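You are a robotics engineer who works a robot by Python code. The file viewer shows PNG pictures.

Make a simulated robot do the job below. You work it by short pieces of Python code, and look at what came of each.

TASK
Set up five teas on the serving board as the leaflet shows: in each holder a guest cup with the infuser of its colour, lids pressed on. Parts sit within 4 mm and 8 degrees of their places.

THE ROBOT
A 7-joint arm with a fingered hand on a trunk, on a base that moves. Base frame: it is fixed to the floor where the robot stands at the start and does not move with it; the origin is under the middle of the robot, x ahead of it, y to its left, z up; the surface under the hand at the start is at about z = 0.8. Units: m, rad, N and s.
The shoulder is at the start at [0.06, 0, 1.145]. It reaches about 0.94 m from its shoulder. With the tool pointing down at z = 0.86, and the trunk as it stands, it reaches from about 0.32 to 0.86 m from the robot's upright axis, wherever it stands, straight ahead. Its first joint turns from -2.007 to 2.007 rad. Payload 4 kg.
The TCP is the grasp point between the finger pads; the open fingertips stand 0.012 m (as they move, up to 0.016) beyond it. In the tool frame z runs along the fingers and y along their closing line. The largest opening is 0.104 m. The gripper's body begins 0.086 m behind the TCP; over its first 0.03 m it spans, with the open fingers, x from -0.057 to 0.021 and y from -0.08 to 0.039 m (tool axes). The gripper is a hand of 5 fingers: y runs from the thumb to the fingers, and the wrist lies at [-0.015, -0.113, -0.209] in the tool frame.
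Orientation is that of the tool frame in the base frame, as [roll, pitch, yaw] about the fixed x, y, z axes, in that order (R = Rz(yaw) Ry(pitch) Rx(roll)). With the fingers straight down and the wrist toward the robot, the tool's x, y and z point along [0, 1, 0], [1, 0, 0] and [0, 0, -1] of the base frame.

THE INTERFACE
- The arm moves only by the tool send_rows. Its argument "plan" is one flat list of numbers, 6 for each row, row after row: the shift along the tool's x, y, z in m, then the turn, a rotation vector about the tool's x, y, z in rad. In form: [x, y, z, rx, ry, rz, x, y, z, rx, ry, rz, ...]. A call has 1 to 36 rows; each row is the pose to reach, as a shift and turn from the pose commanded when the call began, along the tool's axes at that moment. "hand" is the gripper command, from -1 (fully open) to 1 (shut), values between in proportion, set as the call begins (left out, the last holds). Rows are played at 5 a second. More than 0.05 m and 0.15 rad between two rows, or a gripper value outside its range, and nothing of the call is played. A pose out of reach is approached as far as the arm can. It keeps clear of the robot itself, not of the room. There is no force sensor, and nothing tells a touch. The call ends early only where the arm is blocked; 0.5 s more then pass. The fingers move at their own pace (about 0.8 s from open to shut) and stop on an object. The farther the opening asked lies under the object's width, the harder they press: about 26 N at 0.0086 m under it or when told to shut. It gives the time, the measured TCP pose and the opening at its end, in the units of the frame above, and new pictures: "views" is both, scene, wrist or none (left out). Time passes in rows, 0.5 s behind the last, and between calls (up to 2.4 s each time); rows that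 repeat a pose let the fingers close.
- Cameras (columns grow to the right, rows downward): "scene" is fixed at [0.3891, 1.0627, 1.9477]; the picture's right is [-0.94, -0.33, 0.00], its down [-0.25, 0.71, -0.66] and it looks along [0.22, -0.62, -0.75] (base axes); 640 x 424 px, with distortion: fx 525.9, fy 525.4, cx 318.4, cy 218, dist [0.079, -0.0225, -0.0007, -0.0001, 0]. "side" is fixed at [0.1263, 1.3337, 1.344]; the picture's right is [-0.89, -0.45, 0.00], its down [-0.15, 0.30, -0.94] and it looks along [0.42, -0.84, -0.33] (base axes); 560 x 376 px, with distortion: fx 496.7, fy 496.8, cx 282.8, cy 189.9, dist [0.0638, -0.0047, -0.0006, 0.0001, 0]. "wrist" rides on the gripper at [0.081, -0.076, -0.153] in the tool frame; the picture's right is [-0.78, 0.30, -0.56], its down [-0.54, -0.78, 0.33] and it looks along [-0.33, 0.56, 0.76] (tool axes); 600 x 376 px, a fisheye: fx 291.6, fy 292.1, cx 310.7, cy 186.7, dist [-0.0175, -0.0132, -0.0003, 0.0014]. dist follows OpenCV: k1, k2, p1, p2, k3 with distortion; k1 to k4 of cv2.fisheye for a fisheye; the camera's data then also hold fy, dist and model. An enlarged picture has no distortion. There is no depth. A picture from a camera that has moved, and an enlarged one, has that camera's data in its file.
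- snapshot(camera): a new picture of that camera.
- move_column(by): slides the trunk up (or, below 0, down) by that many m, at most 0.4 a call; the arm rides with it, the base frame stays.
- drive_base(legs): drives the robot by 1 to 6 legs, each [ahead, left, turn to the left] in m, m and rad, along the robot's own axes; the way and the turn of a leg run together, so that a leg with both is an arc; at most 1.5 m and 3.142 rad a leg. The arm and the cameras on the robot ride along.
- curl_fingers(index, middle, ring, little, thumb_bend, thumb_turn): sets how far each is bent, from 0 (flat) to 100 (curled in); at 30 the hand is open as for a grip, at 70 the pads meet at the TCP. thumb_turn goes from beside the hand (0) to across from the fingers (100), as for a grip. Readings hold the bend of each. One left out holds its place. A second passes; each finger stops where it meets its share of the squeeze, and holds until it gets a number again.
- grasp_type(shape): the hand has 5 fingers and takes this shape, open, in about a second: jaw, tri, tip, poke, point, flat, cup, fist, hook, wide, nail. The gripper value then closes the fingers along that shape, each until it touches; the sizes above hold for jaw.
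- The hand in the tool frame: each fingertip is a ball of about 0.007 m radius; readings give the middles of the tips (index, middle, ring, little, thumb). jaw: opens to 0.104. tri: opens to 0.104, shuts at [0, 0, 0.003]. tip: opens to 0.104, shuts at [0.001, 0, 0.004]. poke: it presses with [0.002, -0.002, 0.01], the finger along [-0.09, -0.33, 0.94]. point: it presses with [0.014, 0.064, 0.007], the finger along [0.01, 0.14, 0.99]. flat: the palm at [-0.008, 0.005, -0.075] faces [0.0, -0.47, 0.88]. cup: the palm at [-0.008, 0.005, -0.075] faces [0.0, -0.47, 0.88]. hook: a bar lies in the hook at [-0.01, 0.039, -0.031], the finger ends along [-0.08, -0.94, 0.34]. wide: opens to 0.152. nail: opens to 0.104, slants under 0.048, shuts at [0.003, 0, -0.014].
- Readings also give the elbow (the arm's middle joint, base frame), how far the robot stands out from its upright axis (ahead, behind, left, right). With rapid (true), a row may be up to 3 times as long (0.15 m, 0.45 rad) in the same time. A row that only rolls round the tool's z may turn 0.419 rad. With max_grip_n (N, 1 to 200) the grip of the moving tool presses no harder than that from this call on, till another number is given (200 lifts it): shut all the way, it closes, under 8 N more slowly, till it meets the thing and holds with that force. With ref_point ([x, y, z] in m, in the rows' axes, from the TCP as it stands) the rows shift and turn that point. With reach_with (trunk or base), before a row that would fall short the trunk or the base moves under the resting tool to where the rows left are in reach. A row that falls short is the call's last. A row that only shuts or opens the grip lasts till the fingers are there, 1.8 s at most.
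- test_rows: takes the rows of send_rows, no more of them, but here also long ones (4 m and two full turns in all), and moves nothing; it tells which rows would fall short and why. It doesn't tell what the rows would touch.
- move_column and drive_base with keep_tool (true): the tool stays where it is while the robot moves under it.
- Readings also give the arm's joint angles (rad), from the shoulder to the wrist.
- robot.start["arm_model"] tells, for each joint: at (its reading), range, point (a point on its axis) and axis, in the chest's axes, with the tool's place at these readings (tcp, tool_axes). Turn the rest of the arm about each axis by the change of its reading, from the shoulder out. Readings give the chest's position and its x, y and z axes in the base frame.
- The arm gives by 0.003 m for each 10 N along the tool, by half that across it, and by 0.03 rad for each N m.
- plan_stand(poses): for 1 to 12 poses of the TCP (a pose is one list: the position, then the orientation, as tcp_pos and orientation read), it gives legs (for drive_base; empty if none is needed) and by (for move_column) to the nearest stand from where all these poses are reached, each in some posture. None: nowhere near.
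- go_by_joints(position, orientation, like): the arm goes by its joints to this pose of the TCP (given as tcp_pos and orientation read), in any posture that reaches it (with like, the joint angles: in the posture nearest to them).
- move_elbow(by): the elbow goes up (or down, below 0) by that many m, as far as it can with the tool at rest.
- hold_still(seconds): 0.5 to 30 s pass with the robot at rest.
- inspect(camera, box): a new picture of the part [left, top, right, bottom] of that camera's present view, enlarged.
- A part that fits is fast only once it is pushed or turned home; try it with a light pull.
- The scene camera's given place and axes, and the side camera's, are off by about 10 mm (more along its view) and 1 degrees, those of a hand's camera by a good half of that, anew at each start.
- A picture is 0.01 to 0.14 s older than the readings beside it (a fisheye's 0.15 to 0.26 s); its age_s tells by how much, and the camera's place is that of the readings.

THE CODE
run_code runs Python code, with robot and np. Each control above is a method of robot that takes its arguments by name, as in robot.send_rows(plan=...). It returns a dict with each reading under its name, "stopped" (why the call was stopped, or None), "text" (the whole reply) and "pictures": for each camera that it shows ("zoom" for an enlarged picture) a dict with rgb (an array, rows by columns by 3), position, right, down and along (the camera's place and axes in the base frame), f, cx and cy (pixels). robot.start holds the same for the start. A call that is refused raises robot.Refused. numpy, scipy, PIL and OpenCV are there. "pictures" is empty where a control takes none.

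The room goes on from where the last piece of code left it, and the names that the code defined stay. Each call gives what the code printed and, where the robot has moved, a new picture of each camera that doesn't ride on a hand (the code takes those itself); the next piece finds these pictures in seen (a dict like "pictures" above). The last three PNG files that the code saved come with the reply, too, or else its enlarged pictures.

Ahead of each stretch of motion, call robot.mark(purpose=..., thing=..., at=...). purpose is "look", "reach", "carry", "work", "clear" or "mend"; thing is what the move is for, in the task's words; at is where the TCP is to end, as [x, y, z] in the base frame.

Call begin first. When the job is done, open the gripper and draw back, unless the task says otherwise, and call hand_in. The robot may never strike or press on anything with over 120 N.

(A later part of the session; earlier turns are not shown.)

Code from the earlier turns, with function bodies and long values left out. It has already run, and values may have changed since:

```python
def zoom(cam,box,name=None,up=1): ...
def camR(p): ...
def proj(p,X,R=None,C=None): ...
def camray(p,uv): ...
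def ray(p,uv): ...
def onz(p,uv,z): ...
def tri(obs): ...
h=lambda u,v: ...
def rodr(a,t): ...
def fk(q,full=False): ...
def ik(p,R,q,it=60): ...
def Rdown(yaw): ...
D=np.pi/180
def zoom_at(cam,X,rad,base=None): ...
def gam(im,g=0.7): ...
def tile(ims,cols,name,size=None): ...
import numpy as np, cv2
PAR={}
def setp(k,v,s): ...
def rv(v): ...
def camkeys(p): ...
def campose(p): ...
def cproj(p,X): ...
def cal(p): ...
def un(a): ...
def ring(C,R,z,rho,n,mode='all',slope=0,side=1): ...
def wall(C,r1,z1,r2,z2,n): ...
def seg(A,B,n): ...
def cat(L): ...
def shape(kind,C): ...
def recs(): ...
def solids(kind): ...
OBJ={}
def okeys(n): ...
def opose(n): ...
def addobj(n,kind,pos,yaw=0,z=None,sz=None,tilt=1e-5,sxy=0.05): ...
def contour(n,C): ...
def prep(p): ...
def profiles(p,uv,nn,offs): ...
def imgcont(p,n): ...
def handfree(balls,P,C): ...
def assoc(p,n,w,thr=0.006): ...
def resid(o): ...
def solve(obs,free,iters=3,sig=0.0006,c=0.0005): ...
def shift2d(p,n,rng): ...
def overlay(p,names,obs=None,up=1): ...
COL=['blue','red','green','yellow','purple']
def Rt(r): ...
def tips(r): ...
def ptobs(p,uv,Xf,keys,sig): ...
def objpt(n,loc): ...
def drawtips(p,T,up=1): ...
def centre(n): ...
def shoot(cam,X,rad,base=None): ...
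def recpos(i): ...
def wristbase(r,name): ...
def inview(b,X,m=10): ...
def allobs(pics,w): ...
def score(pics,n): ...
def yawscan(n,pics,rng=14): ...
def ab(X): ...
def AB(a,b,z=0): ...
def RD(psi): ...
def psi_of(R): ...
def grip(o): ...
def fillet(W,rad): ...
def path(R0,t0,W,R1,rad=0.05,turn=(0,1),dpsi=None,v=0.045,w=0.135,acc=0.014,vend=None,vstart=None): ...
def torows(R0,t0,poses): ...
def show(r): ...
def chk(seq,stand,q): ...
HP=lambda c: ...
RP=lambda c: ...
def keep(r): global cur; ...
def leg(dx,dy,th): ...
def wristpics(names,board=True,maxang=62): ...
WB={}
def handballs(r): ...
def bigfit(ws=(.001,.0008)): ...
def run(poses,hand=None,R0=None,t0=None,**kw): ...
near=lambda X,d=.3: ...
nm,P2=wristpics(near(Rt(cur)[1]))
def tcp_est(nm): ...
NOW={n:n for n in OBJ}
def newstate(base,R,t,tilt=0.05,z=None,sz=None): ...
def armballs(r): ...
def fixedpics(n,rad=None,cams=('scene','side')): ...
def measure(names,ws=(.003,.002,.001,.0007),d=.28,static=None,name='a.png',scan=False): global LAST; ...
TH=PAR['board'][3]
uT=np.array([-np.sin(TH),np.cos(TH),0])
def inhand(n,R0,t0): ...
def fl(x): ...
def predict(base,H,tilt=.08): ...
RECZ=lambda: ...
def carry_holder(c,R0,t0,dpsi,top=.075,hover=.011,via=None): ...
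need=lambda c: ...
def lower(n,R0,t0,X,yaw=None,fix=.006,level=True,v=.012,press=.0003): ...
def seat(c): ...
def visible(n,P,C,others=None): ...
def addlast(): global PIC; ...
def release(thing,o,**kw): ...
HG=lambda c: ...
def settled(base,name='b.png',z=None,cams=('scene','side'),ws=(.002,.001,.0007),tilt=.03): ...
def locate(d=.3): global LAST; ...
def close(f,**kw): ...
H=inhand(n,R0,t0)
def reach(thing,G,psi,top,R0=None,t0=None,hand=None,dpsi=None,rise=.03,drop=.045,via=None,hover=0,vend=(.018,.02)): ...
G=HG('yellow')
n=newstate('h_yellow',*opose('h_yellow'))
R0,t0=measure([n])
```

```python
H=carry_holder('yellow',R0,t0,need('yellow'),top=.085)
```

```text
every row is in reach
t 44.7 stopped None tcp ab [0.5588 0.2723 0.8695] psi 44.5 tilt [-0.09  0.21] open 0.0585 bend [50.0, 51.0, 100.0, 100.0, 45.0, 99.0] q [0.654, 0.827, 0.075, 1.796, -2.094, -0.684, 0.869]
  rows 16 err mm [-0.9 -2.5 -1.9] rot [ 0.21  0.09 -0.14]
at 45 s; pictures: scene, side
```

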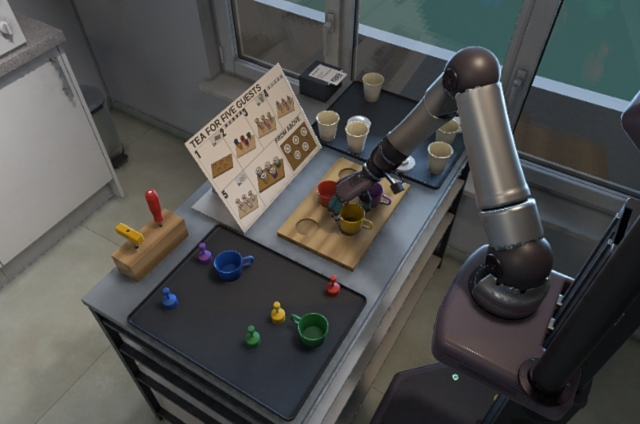

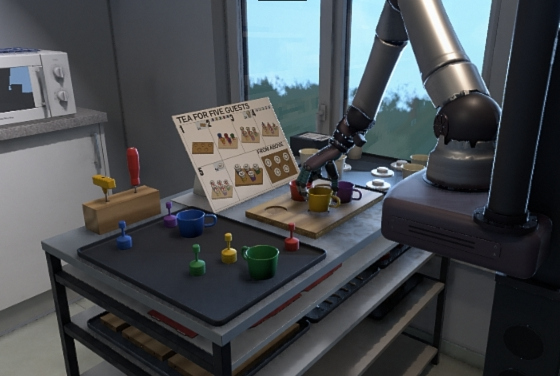

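```python
n=predict('h_yellow',H); R0,t0=measure([n],scan=True); print('target',ab(seat('yellow')),cur['fingertips'])
```

```text
yawscan (np.float64(0.0), np.float32(0.04318005))
w10 pose corr [ 0.0002  0.0005 -0.0003  0.0042 -0.0029 -0.0063] tcp est-read mm [-0.8  1.8 -0.4]
h_yellow@9 ab [0.5533 0.2738 0.8321] yaw 180.0 axis ab deg [ 0.1 -0.7] in tool mm [ 2.7 -3.2 37. ] sd [0.13 0.19 0.12] [('wr', 78, 80, 0.14), ('sc', 99, 99, 0.16), ('si', 107, 108, 0.13)]
target [[0.556  0.2746 0.8165]] [[0.009, 0.0332, 0.004], [-0.0094, 0.0324, 0.004], [-0.0244, -0.0047, -0.0655], [-0.0368, -0.0059, -0.0707], [0.0018, -0.0419, 0.0033]]
at 45 s; pictures: a.png
```

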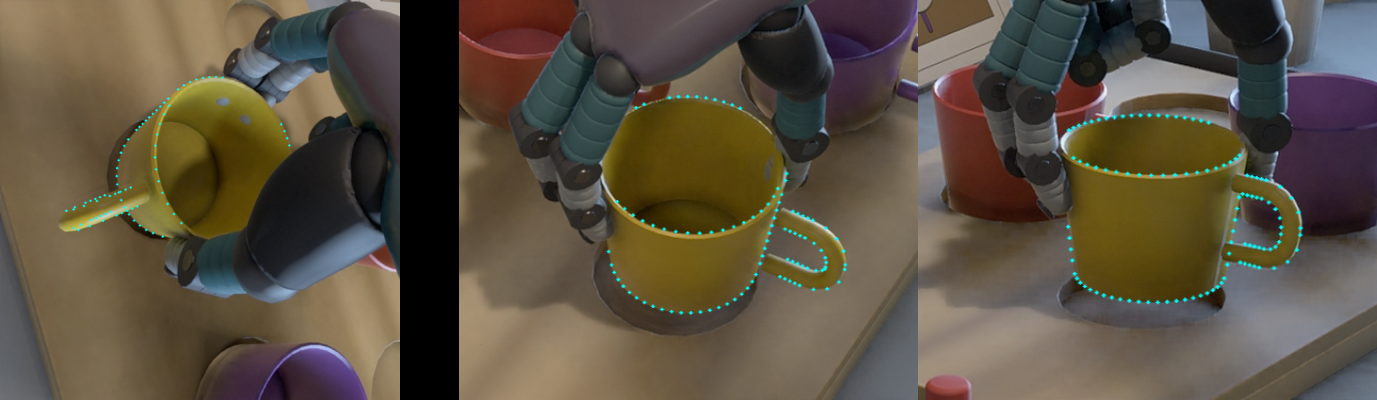

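```python
R,t=opose(n); p=shoot('wrist',t+R@[.05,0,.035],.035,WB[LAST['nm']][0]); p['objs']=[n]
y0=PAR[n][3]; ims=[]
for dy in (-3,0,3):
    PAR[n][3]=y0+dy*D; ims.append(overlay(p,[n]))
PAR[n][3]=y0; tile(ims,3,'a.png',(500,500))
```

```text
at 45 s; pictures: a.png
```

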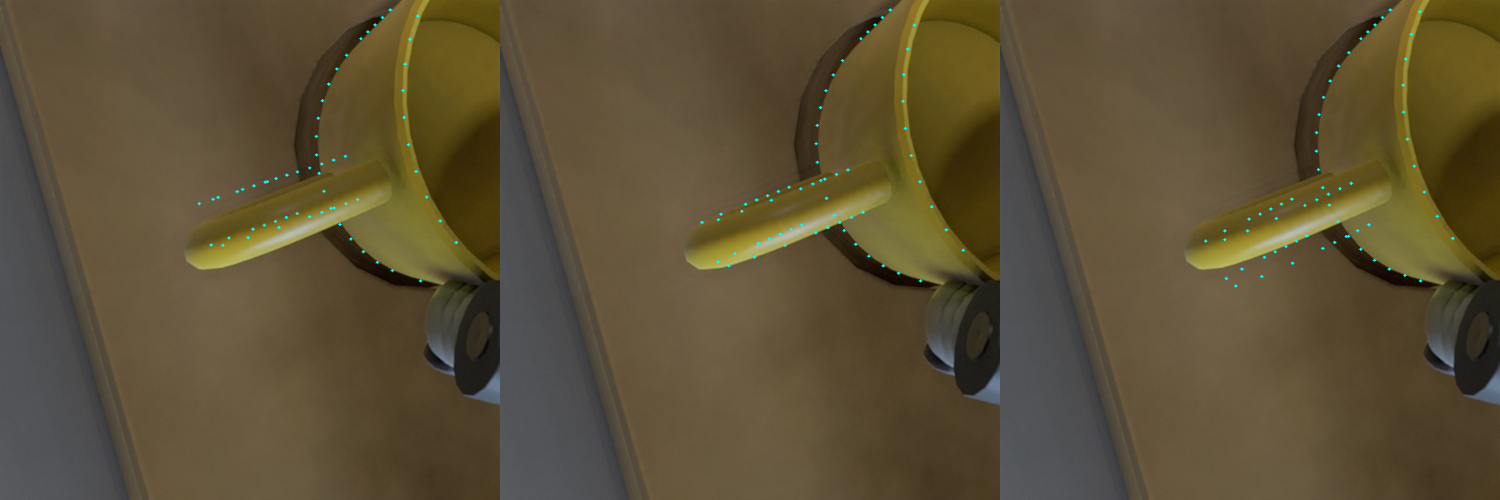

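```python
H=inhand(n,R0,t0); lower(n,R0,t0,seat('yellow'),TH+np.pi,v=.008,fix=.005,press=.0006)
n=predict('h_yellow',H); R0,t0=measure([n]); print('target',ab(seat('yellow')))
```

```text
t 45.7 stopped None tcp ab [0.5605 0.2756 0.854 ] psi 44.6 tilt [ 0.09 -0.42] open 0.0586 bend [50.0, 51.0, 100.0, 100.0, 45.0, 99.0] q [0.654, 0.867, 0.087, 1.784, -2.066, -0.651, 0.827]
  rows 4 err mm [0.3 0.3 1.1] rot [ 0.11 -0.32  0.26]
w11 pose corr [ 0.0002 -0.0009 -0.002  -0.0001 -0.0007 -0.0005] tcp est-read mm [-0.4 -0.7  0.7]
h_yellow@10 ab [0.5567 0.2743 0.8166] yaw 180.5 axis ab deg [-0. -0.] in tool mm [ 2.4 -2.8 38.1] sd [0.15 0.21 0.13] [('wr', 77, 79, 0.14), ('sc', 77, 77, 0.18), ('si', 84, 84, 0.15)]
target [[0.556  0.2746 0.8165]]
at 46 s; pictures: scene, side, a.png
```

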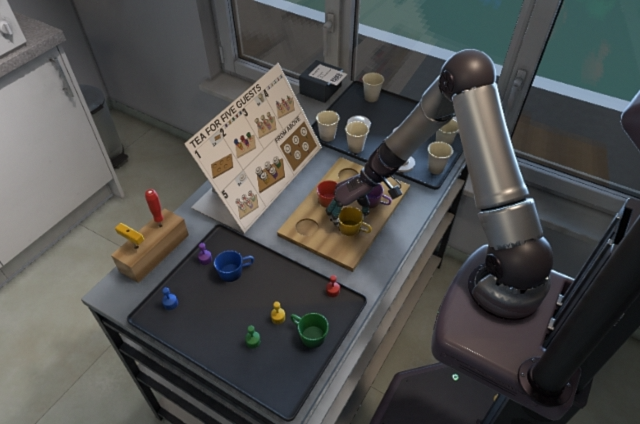

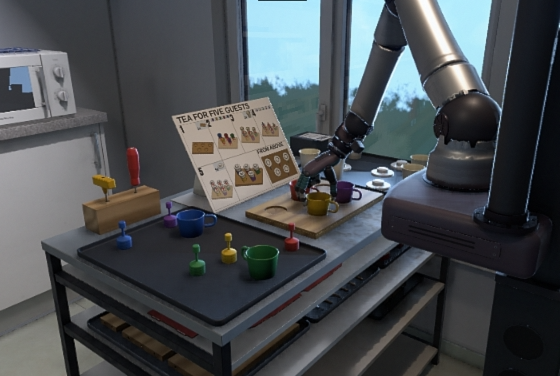

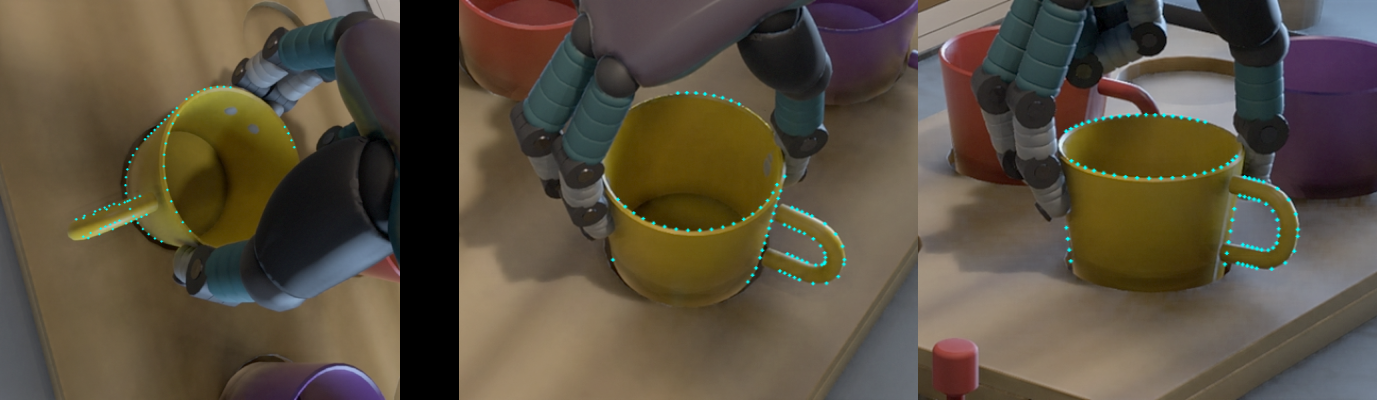

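```python
release('yellow holder',.09)
G=HG('green')+[0,0,.001]; reach('green holder',G,92,.93,R0,t0)
assert np.linalg.norm(Rt(cur)[1]-G)<.005
close(8)
```

```text
t 48.1 stopped None tcp ab [0.5613 0.2763 0.8525] psi 44.6 tilt [ 0.04 -0.45] open 0.091 bend [35.0, 35.0, 95.0, 96.0, 35.0, 98.0] q [0.654, 0.869, 0.089, 1.787, -2.061, -0.646, 0.82]
t 52.1 stopped None tcp ab [0.4734 0.6088 0.844 ] psi 91.9 tilt [-0.24 -0.05] open 0.091 bend [35.0, 35.0, 95.0, 96.0, 35.0, 98.0] q [0.145, 0.871, 0.393, 1.991, -2.21, -0.436, 0.77]
  rows 14 err mm [ 1.8  1.6 -1.6] rot [-0.05  0.24 -0.1 ]
t 54.0 stopped None tcp ab [0.4743 0.6085 0.8411] psi 91.9 tilt [-0.24 -0.05] open 0.0609 bend [47.0, 49.0, 96.0, 97.0, 46.0, 99.0] q [0.145, 0.873, 0.391, 1.988, -2.21, -0.436, 0.77]
  tips [[0.0094, 0.0371, 0.0039], [-0.0089, 0.0356, 0.0036], [-0.0002, -0.0388, 0.0034]]
at 54 s; pictures: scene, side
```

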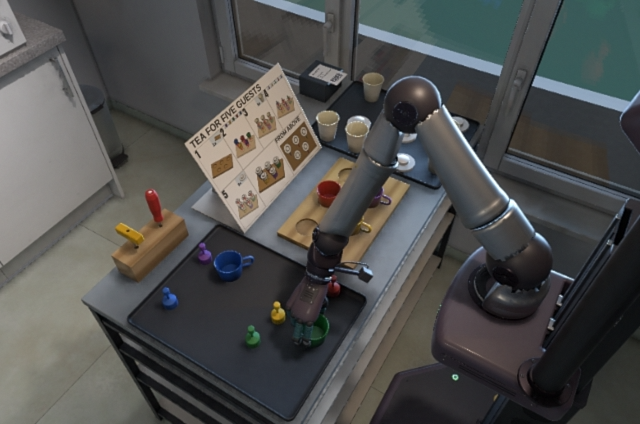

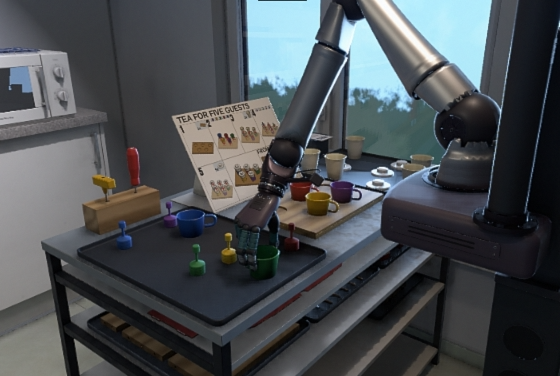

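```python
settled('h_yellow'); print(ab(seat('yellow')))
n=newstate('h_green',*opose('h_green')); R0,t0=measure([n]); print(need('green'))
```

```text
h_yellow@11 ab [0.5564 0.2739 0.8164] yaw 180.1 axis [ 0.1 -0.2] sd [0.3  0.58 0.31] [('sc', 25, 25, 0.22), ('si', 96, 96, 0.17)]
[[0.556  0.2746 0.8165]]
w12 pose corr [-0.0008  0.0004 -0.0004  0.0005  0.0007 -0.0001] tcp est-read mm [-1.  -0.2  0.2]
h_green@12 ab [0.4718 0.6056 0.8067] yaw 356.3 axis ab deg [-0.4 -0.3] in tool mm [ 1.4 -2.2 34.6] sd [0.19 0.3  0.21] [('wr', 46, 48, 0.09), ('sc', 41, 42, 0.07), ('si', 57, 58, 0.08)]
-176.32369857565396
at 54 s; pictures: b.png, a.png
```

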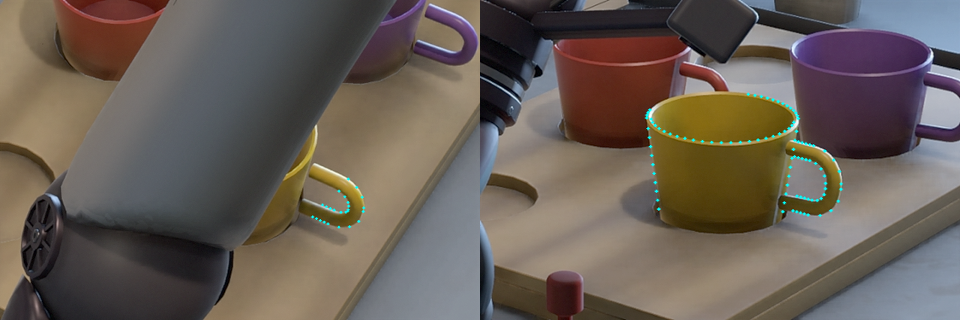

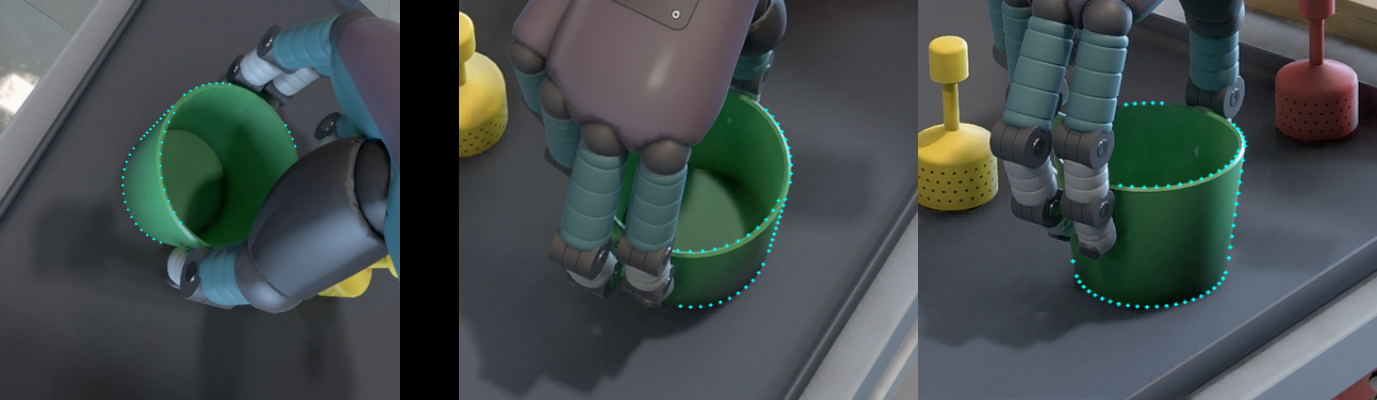

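```python
def carry_holder(c,R0,t0,dpsi,top=.075,hover=.011,via=None,tend=-.045):
    n=NOW['h_'+c]; H=inhand(n,R0,t0); R1=RD(psi_of(R0)+dpsi); X=recpos(COL.index(c))
    t1=X+[0,0,hover]-R1@H[1]; robot.mark(purpose='carry',thing=c+' holder',at=fl(t1-[0,0,hover+.0068]))
    zt=t0[2]+top; W=[[t0[0],t0[1],zt]]+(via or [])+[[t1[0],t1[1],zt],t1]
    ps=path(R0,t0,W,R1,rad=[(.045,.08)]+[(.08,.08)]*len(via or [])+[(.07,.04)],turn=(.05,tend),dpsi=dpsi)
    tx=robot.test_rows(plan=torows(R0,t0,ps))['text'].split('\n')[0]; assert tx.startswith('every row'),tx
    run(ps,R0=R0,t0=t0); return H
H=carry_holder('green',R0,t0,need('green'),top=.088)
```

```text
t 61.2 stopped None tcp ab [0.6535 0.0917 0.8692] psi -84.3 tilt [0.24 0.07] open 0.0577 bend [48.0, 49.0, 100.0, 100.0, 47.0, 100.0] q [-0.005, 1.157, -0.716, 1.354, 0.091, 0.487, 1.155]
  rows 29 err mm [-4.1 -0.2  0.3] rot [ 0.07 -0.24 -0.27]
at 61 s; pictures: scene, side
```

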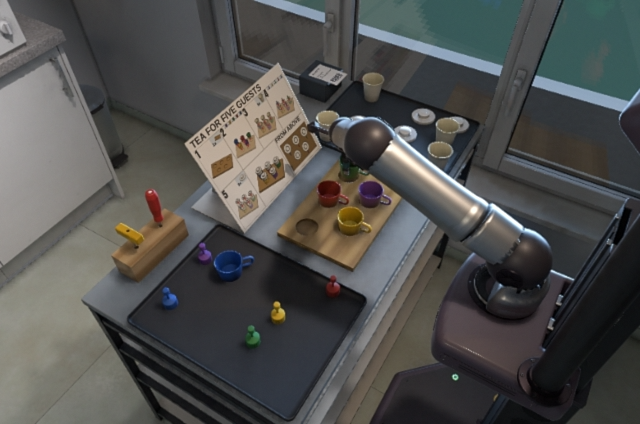

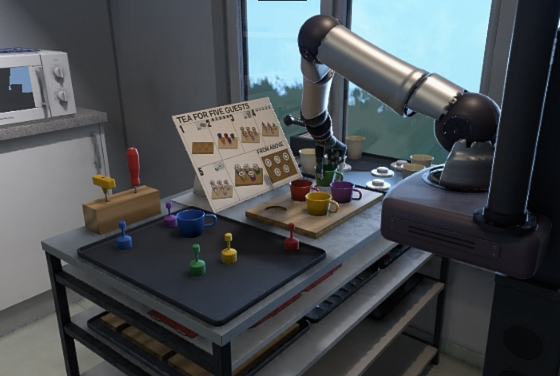

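```python
n=predict('h_green',H); R0,t0=measure([n],scan=True); print('target',ab(seat('green')),cur['fingertips'])
```

```text
yawscan (np.float64(0.9999999999999887), np.float32(0.043327052))
w13 pose corr [-0.0008 -0.0008  0.0006  0.0004 -0.0004 -0.001 ] tcp est-read mm [-0.6 -0.3 -0.9]
h_green@13 ab [0.6559 0.0928 0.834 ] yaw 179.9 axis ab deg [-1.  -0.1] in tool mm [ 2.9 -1.2 34.4] sd [0.16 0.27 0.17] [('wr', 48, 48, 0.32), ('sc', 71, 74, 0.18), ('si', 90, 91, 0.19)]
target [[0.6586 0.0951 0.8165]] [[0.009, 0.0358, 0.0039], [-0.0089, 0.0356, 0.0036], [-0.0251, -0.005, -0.0644], [-0.0369, -0.0046, -0.0703], [-0.0002, -0.0388, 0.0034]]
at 61 s; pictures: a.png
```

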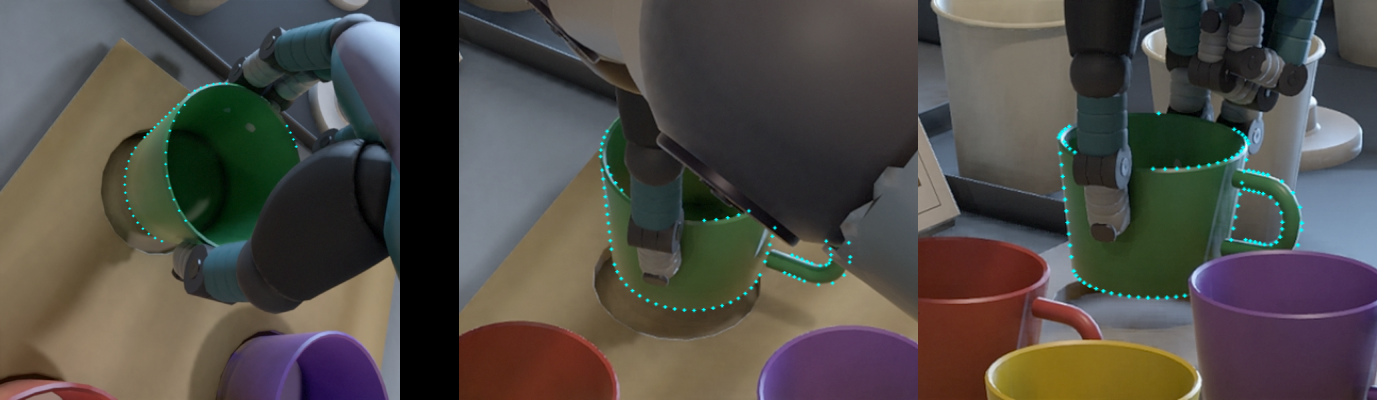

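```python
H=inhand(n,R0,t0); lower(n,R0,t0,seat('green'),TH+np.pi,v=.008,fix=.005,press=.0004)
n=predict('h_green',H); R0,t0=measure([n]); print('target',ab(seat('green')))
```

```text
t 62.3 stopped None tcp ab [0.6588 0.0942 0.8523] psi -84.5 tilt [-0.6   0.33] open 0.0577 bend [48.0, 49.0, 100.0, 100.0, 47.0, 100.0] q [-0.002, 1.201, -0.709, 1.314, 0.096, 0.504, 1.169]
  rows 4 err mm [2.6 0.1 1.8] rot [ 0.31 -0.15 -0.38]
w14 pose corr [ 0.0009 -0.0011  0.     -0.0005 -0.0015 -0.0007] tcp est-read mm [-0.7  0.5  1.3]
h_green@14 ab [0.6599 0.0957 0.8179] yaw 180.5 axis ab deg [-0.3 -0.6] in tool mm [ 2.5 -0.8 35.8] sd [0.2  0.32 0.19] [('wr', 34, 34, 0.34), ('sc', 45, 47, 0.13), ('si', 56, 57, 0.12)]
target [[0.6586 0.0951 0.8165]]
at 62 s; pictures: scene, side, a.png
```

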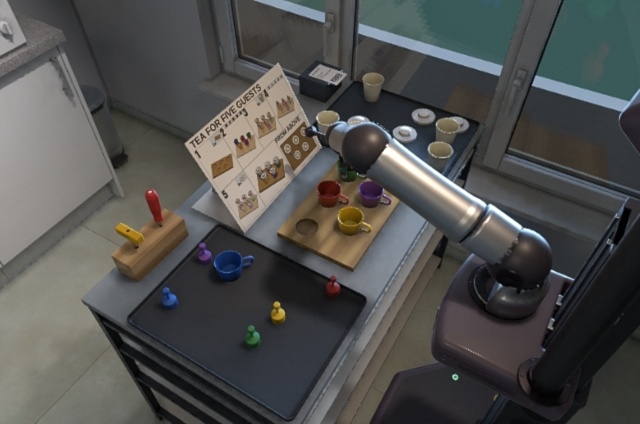

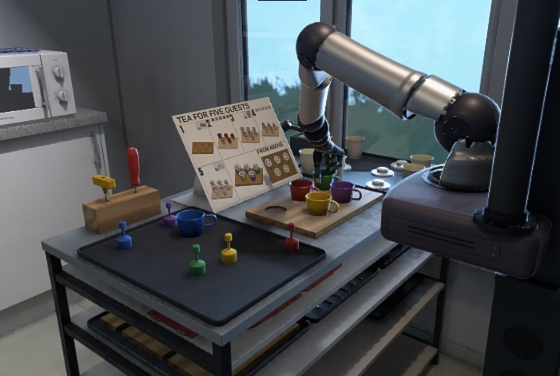

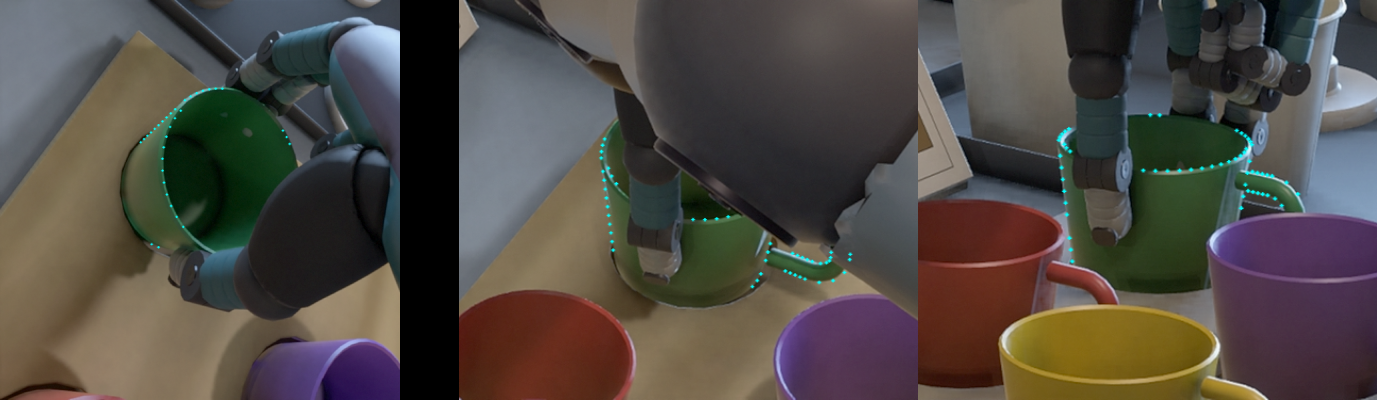

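```python
release('green holder',.09)
G=HG('blue')+[0,0,.001]; reach('blue holder',G,-30,.93,R0,t0,rise=.035)
assert np.linalg.norm(Rt(cur)[1]-G)<.006
close(8)
```

```text
t 63.9 stopped None tcp ab [0.6586 0.0943 0.8522] psi -84.5 tilt [-0.6   0.33] open 0.0903 bend [35.0, 35.0, 96.0, 97.0, 36.0, 98.0] q [-0.002, 1.201, -0.709, 1.314, 0.096, 0.504, 1.169]
t 67.9 stopped None tcp ab [0.7538 0.5606 0.8438] psi -30.0 tilt [-0.2  -0.44] open 0.0903 bend [35.0, 35.0, 95.0, 96.0, 36.0, 98.0] q [-0.688, 1.178, -0.592, 1.311, -0.042, 0.374, 1.094]
  rows 17 err mm [ 0.7  0.5 -1.8] rot [-0.44  0.2   0.03]
t 70.5 stopped None tcp ab [0.7537 0.5626 0.842 ] psi -29.9 tilt [-0.28 -0.36] open 0.0602 bend [47.0, 47.0, 100.0, 100.0, 47.0, 100.0] q [-0.686, 1.176, -0.59, 1.312, -0.044, 0.37, 1.091]
  tips [[0.0094, 0.0364, 0.004], [-0.0087, 0.0351, 0.0026], [0.0004, -0.0389, 0.003]]
at 71 s; pictures: scene, side
```

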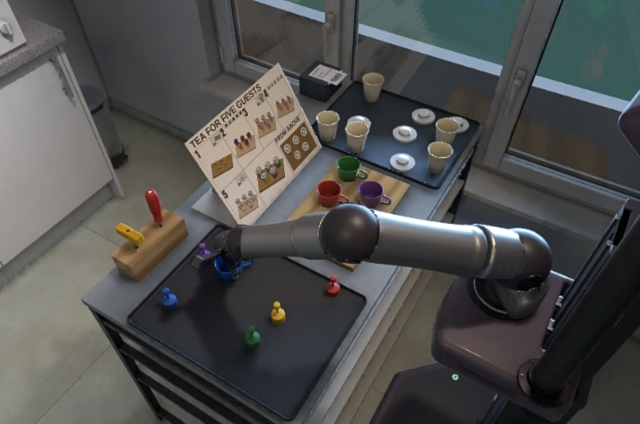

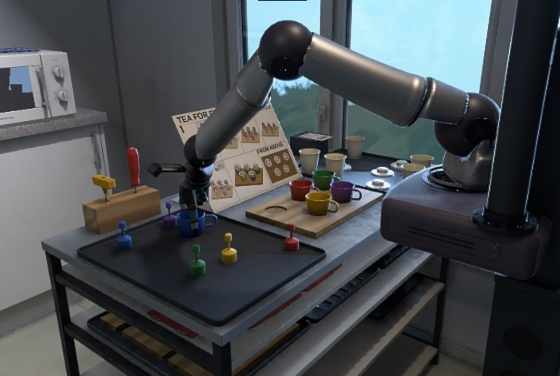

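```python
settled('h_green'); print(ab(seat('green')))
n=newstate('h_blue',*opose('h_blue')); R0,t0=measure([n]); print(need('blue'))
```

```text
h_green@15 ab [0.6605 0.0953 0.8164] yaw 180.3 axis [ 0.1 -0. ] sd [0.17 0.29 0.18] [('sc', 111, 113, 0.12), ('si', 82, 82, 0.09)]
[[0.6586 0.0951 0.8165]]
w15 pose corr [ 0.0012 -0.0002 -0.     -0.0002 -0.0011  0.0004] tcp est-read mm [-1.5 -1.9  0.2]
h_blue@16 ab [0.7519 0.5601 0.8067] yaw 230.9 axis ab deg [-0.  -0.1] in tool mm [-0.3 -0.5 35.5] sd [0.18 0.21 0.18] [('wr', 43, 43, 0.09), ('sc', 50, 51, 0.1), ('si', 115, 116, 0.12)]
-50.92570140235978
at 71 s; pictures: b.png, a.png
```

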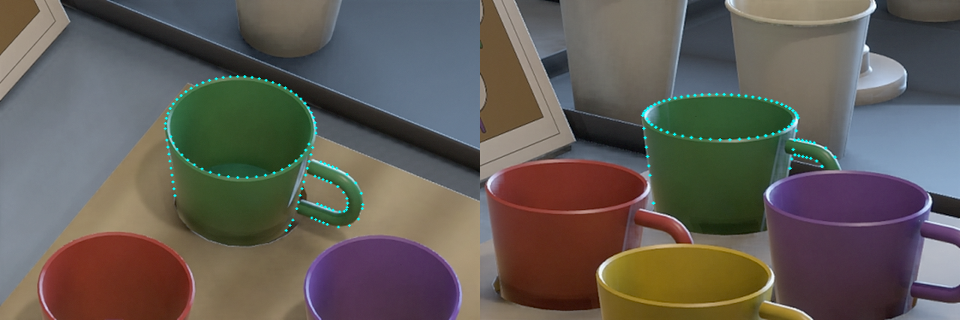

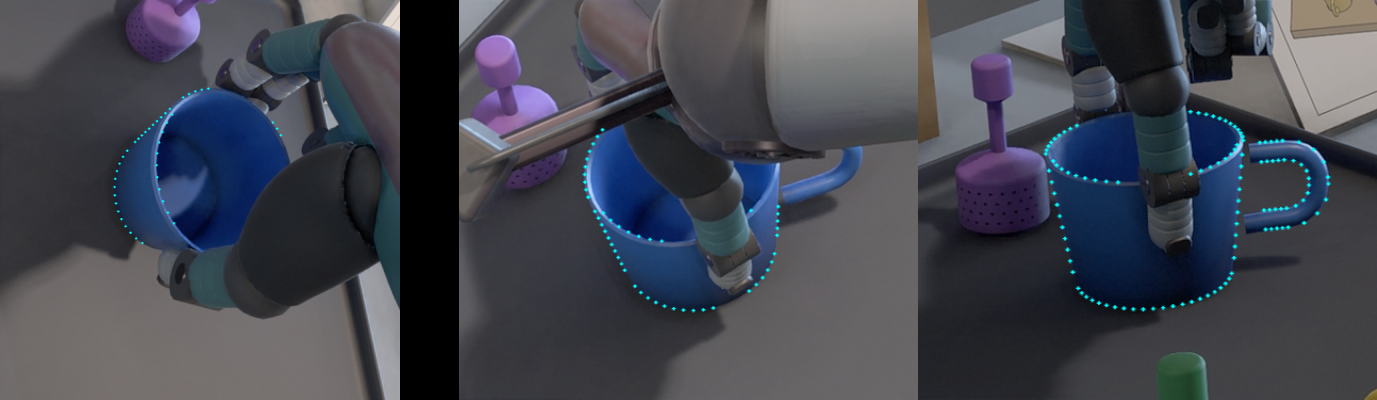

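```python
H=carry_holder('blue',R0,t0,need('blue'),top=.07,tend=-.035)
```

```text
t 73.6 stopped None tcp ab [0.6608 0.3347 0.869 ] psi -80.9 tilt [0.07 0.32] open 0.0601 bend [47.0, 47.0, 100.0, 100.0, 47.0, 100.0] q [-0.559, 1.124, -0.791, 1.545, 0.098, 0.616, 1.484]
  rows 13 err mm [ 1.9  0.3 -0.7] rot [ 0.32 -0.07 -0.23]
at 74 s; pictures: scene, side
```

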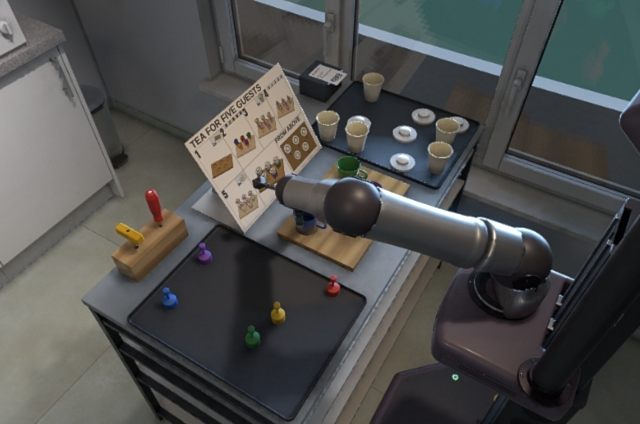

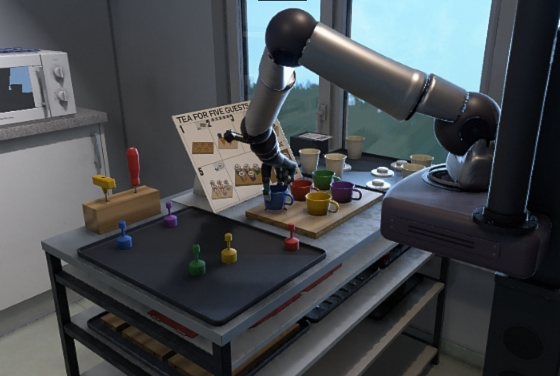

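```python
n=predict('h_blue',H); R0,t0=measure([n],scan=True); print('target',ab(seat('blue')),cur['fingertips'])
```

```text
yawscan (np.float64(0.0), np.float32(0.049265772))
w16 pose corr [ 0.0001 -0.0004 -0.0004 -0.0008 -0.0013 -0.0006] tcp est-read mm [ 0.  -0.4  0.1]
h_blue@17 ab [0.6605 0.3346 0.8326] yaw 179.1 axis ab deg [-0.4 -0.8] in tool mm [-0.3 -0.3 36.5] sd [0.17 0.22 0.17] [('wr', 47, 47, 0.1), ('sc', 33, 35, 0.09), ('si', 98, 99, 0.17)]
target [[0.6586 0.3344 0.8165]] [[0.0094, 0.0364, 0.004], [-0.0087, 0.0351, 0.0026], [-0.0242, -0.004, -0.0662], [-0.0366, -0.0055, -0.0709], [0.0004, -0.0389, 0.003]]
at 74 s; pictures: a.png
```

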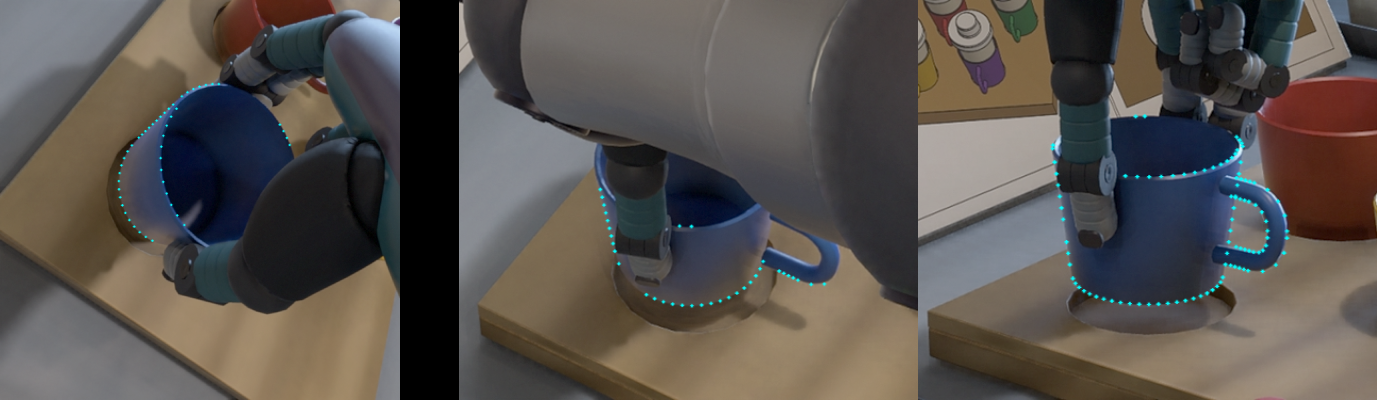

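```python
H=inhand(n,R0,t0); lower(n,R0,t0,seat('blue'),TH+np.pi,v=.008,fix=.005,press=.0006)
n=predict('h_blue',H); R0,t0=measure([n]); print('target',ab(seat('blue')))
```

```text
t 74.8 stopped None tcp ab [0.659  0.3343 0.8529] psi -80.2 tilt [-0.36 -0.36] open 0.0601 bend [47.0, 47.0, 100.0, 100.0, 47.0, 100.0] q [-0.564, 1.162, -0.787, 1.545, 0.101, 0.592, 1.497]
  rows 4 err mm [-0.2 -0.2  0.6] rot [ 0.06 -0.15 -0.31]
w17 pose corr [ 0.0014 -0.0008 -0.0002 -0.0004 -0.0023 -0.0011] tcp est-read mm [-1.3 -0.3  0.5]
h_blue@18 ab [0.6575 0.3354 0.8174] yaw 178.8 axis ab deg [-0.2 -0.5] in tool mm [ 0.2 -2.  36. ] sd [0.24 0.38 0.26] [('wr', 38, 38, 0.35), ('sc', 8, 8, 0.15), ('si', 75, 76, 0.27)]
target [[0.6586 0.3344 0.8165]]
at 75 s; pictures: scene, side, a.png
```

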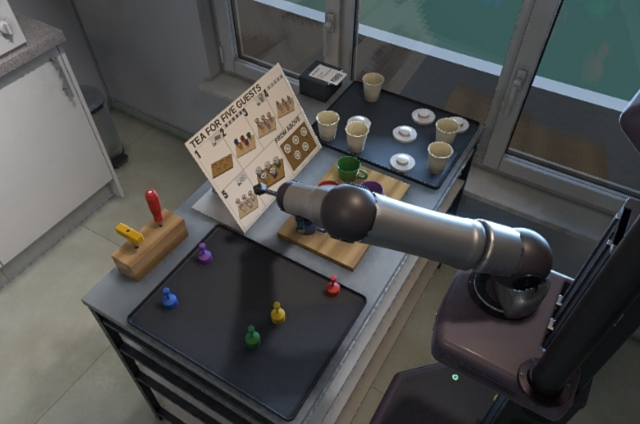

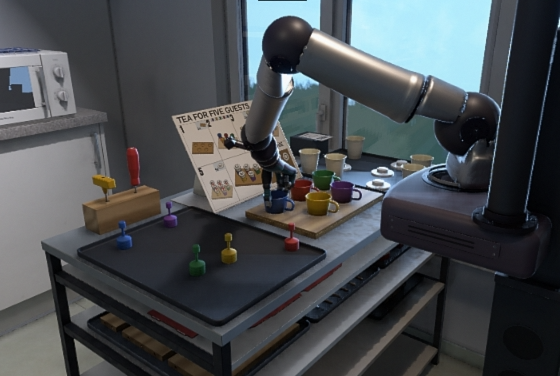

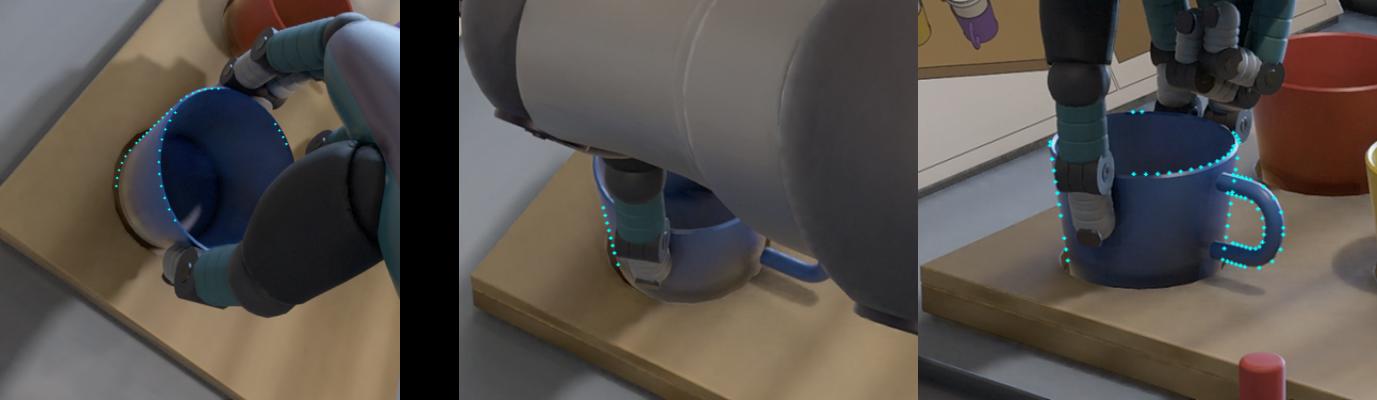

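```python
release('blue holder',.094)
CG=lambda c:opose(NOW[c])[1]+[0,0,PAR['s_cup'][2]-.008]
G=CG('c2'); robot.mark(purpose='reach',thing='guest cup',at=fl(G))
t1=G+.37*uT; t1[2]=.935
run(path(R0,t0,[[t0[0],t0[1],.925],t1],RD(-40),rad=[(.035,.04)],turn=(.04,1)),R0=R0,t0=t0)
r=keep(robot.drive_base(legs=[[0,-.37,0]])); print(r['robot x, y, heading'],ab(np.array(r['chest position'])))
```

```text
t 76.4 stopped None tcp ab [0.6589 0.3344 0.853 ] psi -80.2 tilt [-0.36 -0.36] open 0.0944 bend [34.0, 34.0, 95.0, 97.0, 34.0, 98.0] q [-0.564, 1.162, -0.787, 1.545, 0.101, 0.593, 1.499]
t 78.9 stopped None tcp ab [0.7065 0.3259 0.9347] psi -39.9 tilt [ 0.06 -0.07] open 0.0944 bend [34.0, 34.0, 95.0, 97.0, 34.0, 98.0] q [-0.293, 0.831, -0.524, 1.628, -0.133, 0.241, 0.841]
  rows 10 err mm [-0.8 -1.5 -0.3] rot [-0.07 -0.06  0.06]
t 81.6 stopped None tcp ab [ 0.7106 -0.0389  0.9351] psi -39.4 tilt [0.07 0.1 ] open 0.0944 bend [34.0, 34.0, 95.0, 97.0, 34.0, 98.0] q [-0.293, 0.831, -0.522, 1.627, -0.131, 0.244, 0.841]
[0.083, 0.035, -0.204] [[0.0737 0.0556 1.1467]]
at 82 s; pictures: scene, side
```

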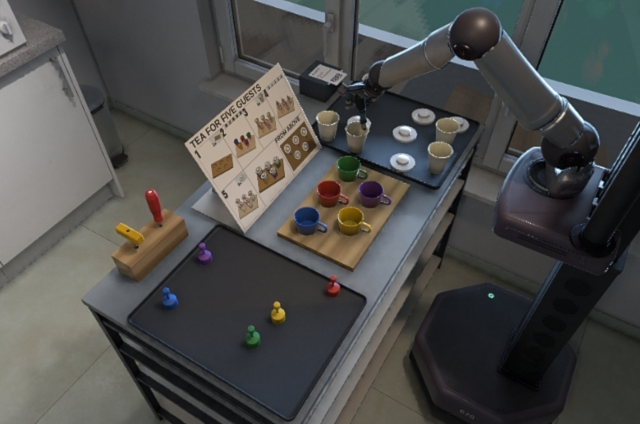

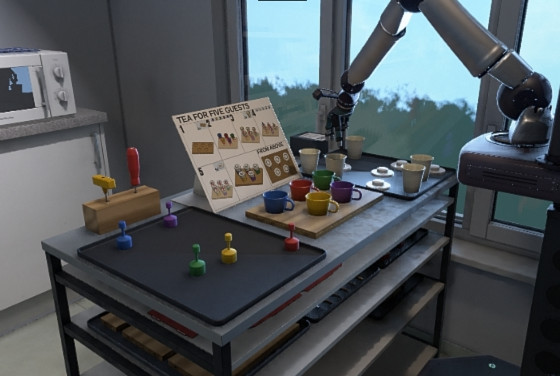

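```python
ims=[]
for c in COL:
    settled('h_'+c,None); print('   target',ab(seat(c)))
R0,t0=locate(); print(ab(CG('c2')))
p=shoot('scene',opose('board')[1],.2); q=shoot('side',opose('board')[1],.2); tile([overlay(x,[NOW['h_'+c] for c in COL]+['board']) for x in (p,q)],2,'a.png')
```

```text
h_blue@19 ab [0.6583 0.3348 0.8167] yaw 180.0 axis [ 0.  -0.2] sd [0.18 0.28 0.17] [('sc', 114, 114, 0.13), ('si', 109, 110, 0.21)]
   target [[0.6586 0.3344 0.8165]]
h_red@20 ab [0.6583 0.2149 0.8166] yaw 180.7 axis [ 0.1 -0.2] sd [0.19 0.29 0.18] [('sc', 111, 112, 0.13), ('si', 83, 84, 0.17)]
   target [[0.6586 0.2147 0.8165]]
h_green@21 ab [0.6605 0.0953 0.8164] yaw 180.2 axis [ 0.2 -0.1] sd [0.19 0.3  0.19] [('sc', 112, 113, 0.13), ('si', 80, 81, 0.13)]
   target [[0.6586 0.0951 0.8165]]
h_yellow@22 ab [0.5563 0.2741 0.8167] yaw 180.3 axis [-0.1  0. ] sd [0.16 0.26 0.16] [('sc', 116, 116, 0.09), ('si', 112, 112, 0.16)]
   target [[0.556  0.2746 0.8165]]
h_purple@23 ab [0.5554 0.1552 0.8166] yaw 181.5 axis [-0.1 -0.1] sd [0.16 0.32 0.17] [('sc', 112, 112, 0.16), ('si', 108, 108, 0.15)]
   target [[0.556  0.1549 0.8165]]
w18 [-0.0002  0.0003 -0.0015 -0.0012 -0.001  -0.002 ] tcp est [ 0.7099 -0.0366  0.9345] est-read mm [-0.2  2.4 -0.6] [('c2', 89, 0.18), ('c1', 102, 0.07), ('l4', 65, 0.07), ('h_green@21', 87, 0.23), ('l2', 47, 0.08), ('board', 81, 0.08)]
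[[ 0.707  -0.0424  0.8764]]
at 82 s; pictures: a.png
```

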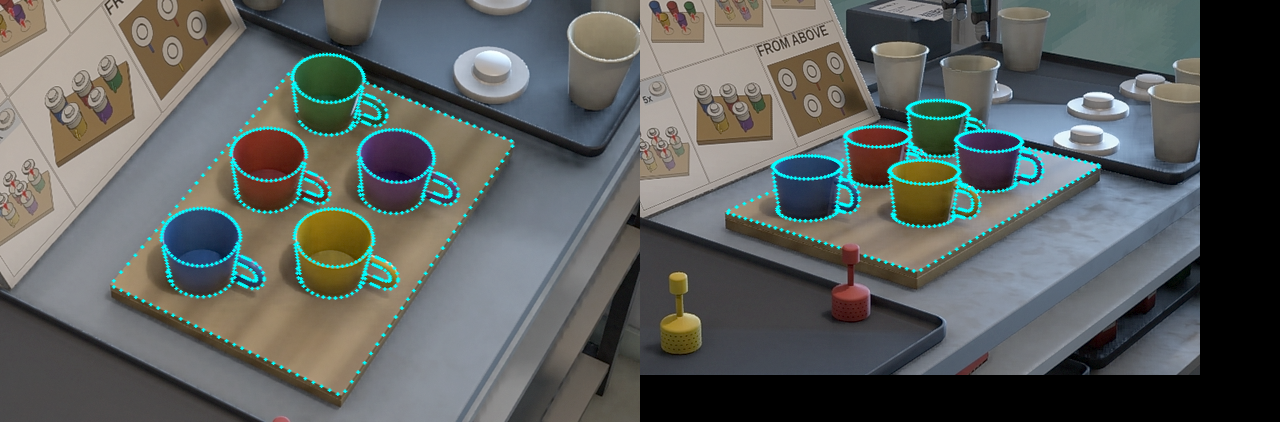

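```python
def floorfit(p,n,zs,rs):
    R,t=opose(n); Rc,C=campose(p); best=[]; top=solids(OBJ[n]['kind'])[0]
    for z in zs:
        for r in rs:
            P,T,ok=ring(R.T@(C-t),r,z,0,72); Cl=R.T@(C-t); Q=P+(Cl-P)*((top[3]-z)/(Cl[2]-z)); ok=np.hypot(Q[:,0],Q[:,1])<top[2]-.004
            P=P@R.T+t;T=T@R.T
            if p.get('hand') is not None: ok&=handfree(p['hand'],P,C)
            if ok.sum()<5: continue
            uv=cproj(p,P[ok]); tt=un(cproj(p,P[ok]+1e-4*T[ok])-uv); pr=profiles(p,uv,np.c_[tt[:,1],-tt[:,0]],np.array([-1.,1.]))
            best.append((np.linalg.norm(pr[:,1]-pr[:,0],axis=1).mean(),z,r,uv))
    best.sort(key=lambda b:-b[0]); print(n,[(round(float(b[0]),3),round(b[1],4),round(b[2],4)) for b in best[:4]])
    im=gam(p['rgb'],.55).copy()
    for a in best[0][3]: cv2.circle(im,(int(a[0]),int(a[1])),1,(0,255,255),-1)
    return im
ims=[floorfit(shoot('scene',centre(NOW['h_yellow']),.045),NOW['h_yellow'],np.arange(0,.01,.0005),np.arange(.024,.029,.0005))]
ims.append(floorfit([p for p in P2 if p['objs']==['h_red']][0],'h_red',np.arange(0,.01,.0005),np.arange(.024,.029,.0005)))
ims.append(floorfit([p for p in LAST['Ps'] if p['objs']==['c2']][0],'c2',np.arange(0,.012,.0005),np.arange(.021,.027,.0005)))
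tile(ims,3,'a.png')
```

```text
h_yellow@22 [(0.123, np.float64(0.0045), np.float64(0.026)), (0.121, np.float64(0.005), np.float64(0.0255)), (0.114, np.float64(0.003), np.float64(0.027)), (0.114, np.float64(0.0025), np.float64(0.0275))]
h_red [(0.046, np.float64(0.004), np.float64(0.0265)), (0.045, np.float64(0.0055), np.float64(0.026)), (0.045, np.float64(0.0045), np.float64(0.0265)), (0.044, np.float64(0.0035), np.float64(0.0265))]
c2 [(0.062, np.float64(0.0025), np.float64(0.0245)), (0.06, np.float64(0.004), np.float64(0.024)), (0.06, np.float64(0.0015), np.float64(0.025)), (0.06, np.float64(0.0035), np.float64(0.024))]
at 82 s; pictures: a.png
```

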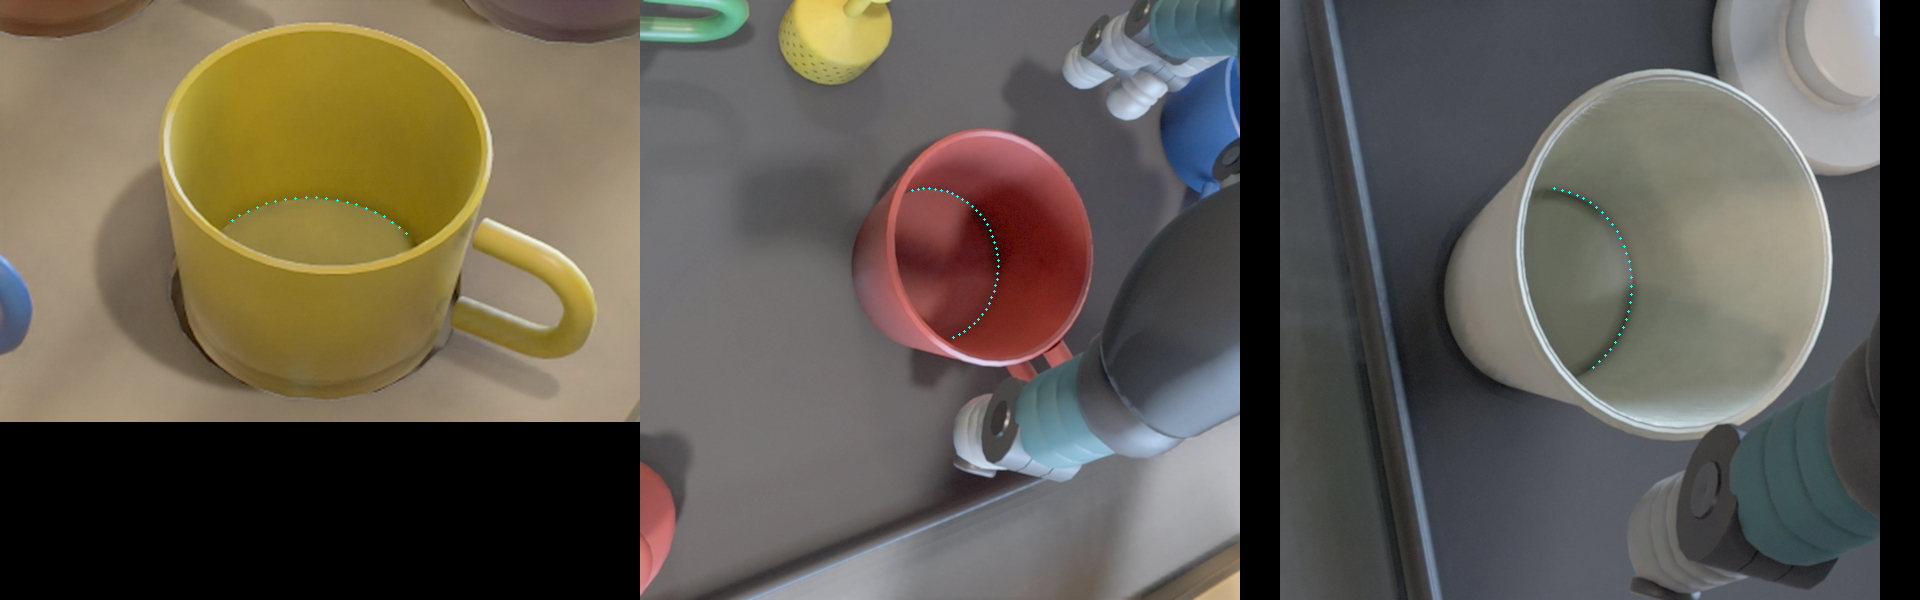

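```python
G=CG('c2'); run(path(R0,t0,[G+[0,0,.03],G],RD(-40),rad=.02,v=.025,acc=.01),R0=R0,t0=t0); close(4)
```

```text
t 83.8 stopped None tcp ab [ 0.7065 -0.0433  0.8776] psi -40.1 tilt [-0.1   0.04] open 0.0944 bend [34.0, 34.0, 95.0, 97.0, 34.0, 98.0] q [-0.29, 0.963, -0.527, 1.62, -0.099, 0.14, 0.88]
  rows 5 err mm [-0.7 -0.8  1.2] rot [ 0.04  0.1  -0.05]
t 85.6 stopped None tcp ab [ 0.7064 -0.0434  0.8775] psi -40.1 tilt [-0.1   0.04] open 0.0671 bend [46.0, 45.0, 95.0, 97.0, 44.0, 99.0] q [-0.29, 0.963, -0.527, 1.62, -0.099, 0.14, 0.88]
  tips [[0.0089, 0.0381, 0.0039], [-0.0086, 0.0396, 0.004], [0.0008, -0.043, 0.0031]]
at 86 s; pictures: scene, side
```

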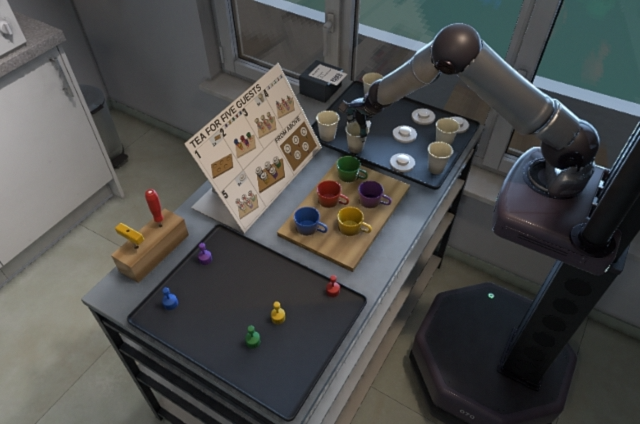

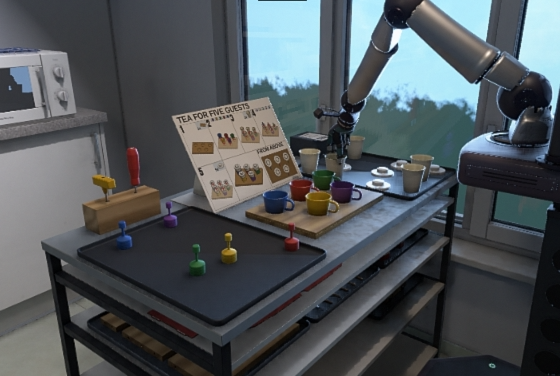

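```python
n=newstate('c2',*opose('c2')); R0,t0=measure([n]); print(ab(opose('c2')[1]))
```

```text
w19 pose corr [-0.0006  0.0006 -0.0008  0.0008 -0.0002 -0.0008] tcp est-read mm [ 0.4  1.  -0.7]
c2@24 ab [ 0.7066 -0.0415  0.8064] yaw 12.1 axis ab deg [-0.6 -0.1] in tool mm [ 0.8 -0.4 70.4] sd [0.14 0.2  0.17] [('wr', 59, 59, 0.11), ('sc', 78, 78, 0.08), ('si', 63, 67, 0.11)]
[[ 0.707  -0.0424  0.8063]]
at 86 s; pictures: a.png
```

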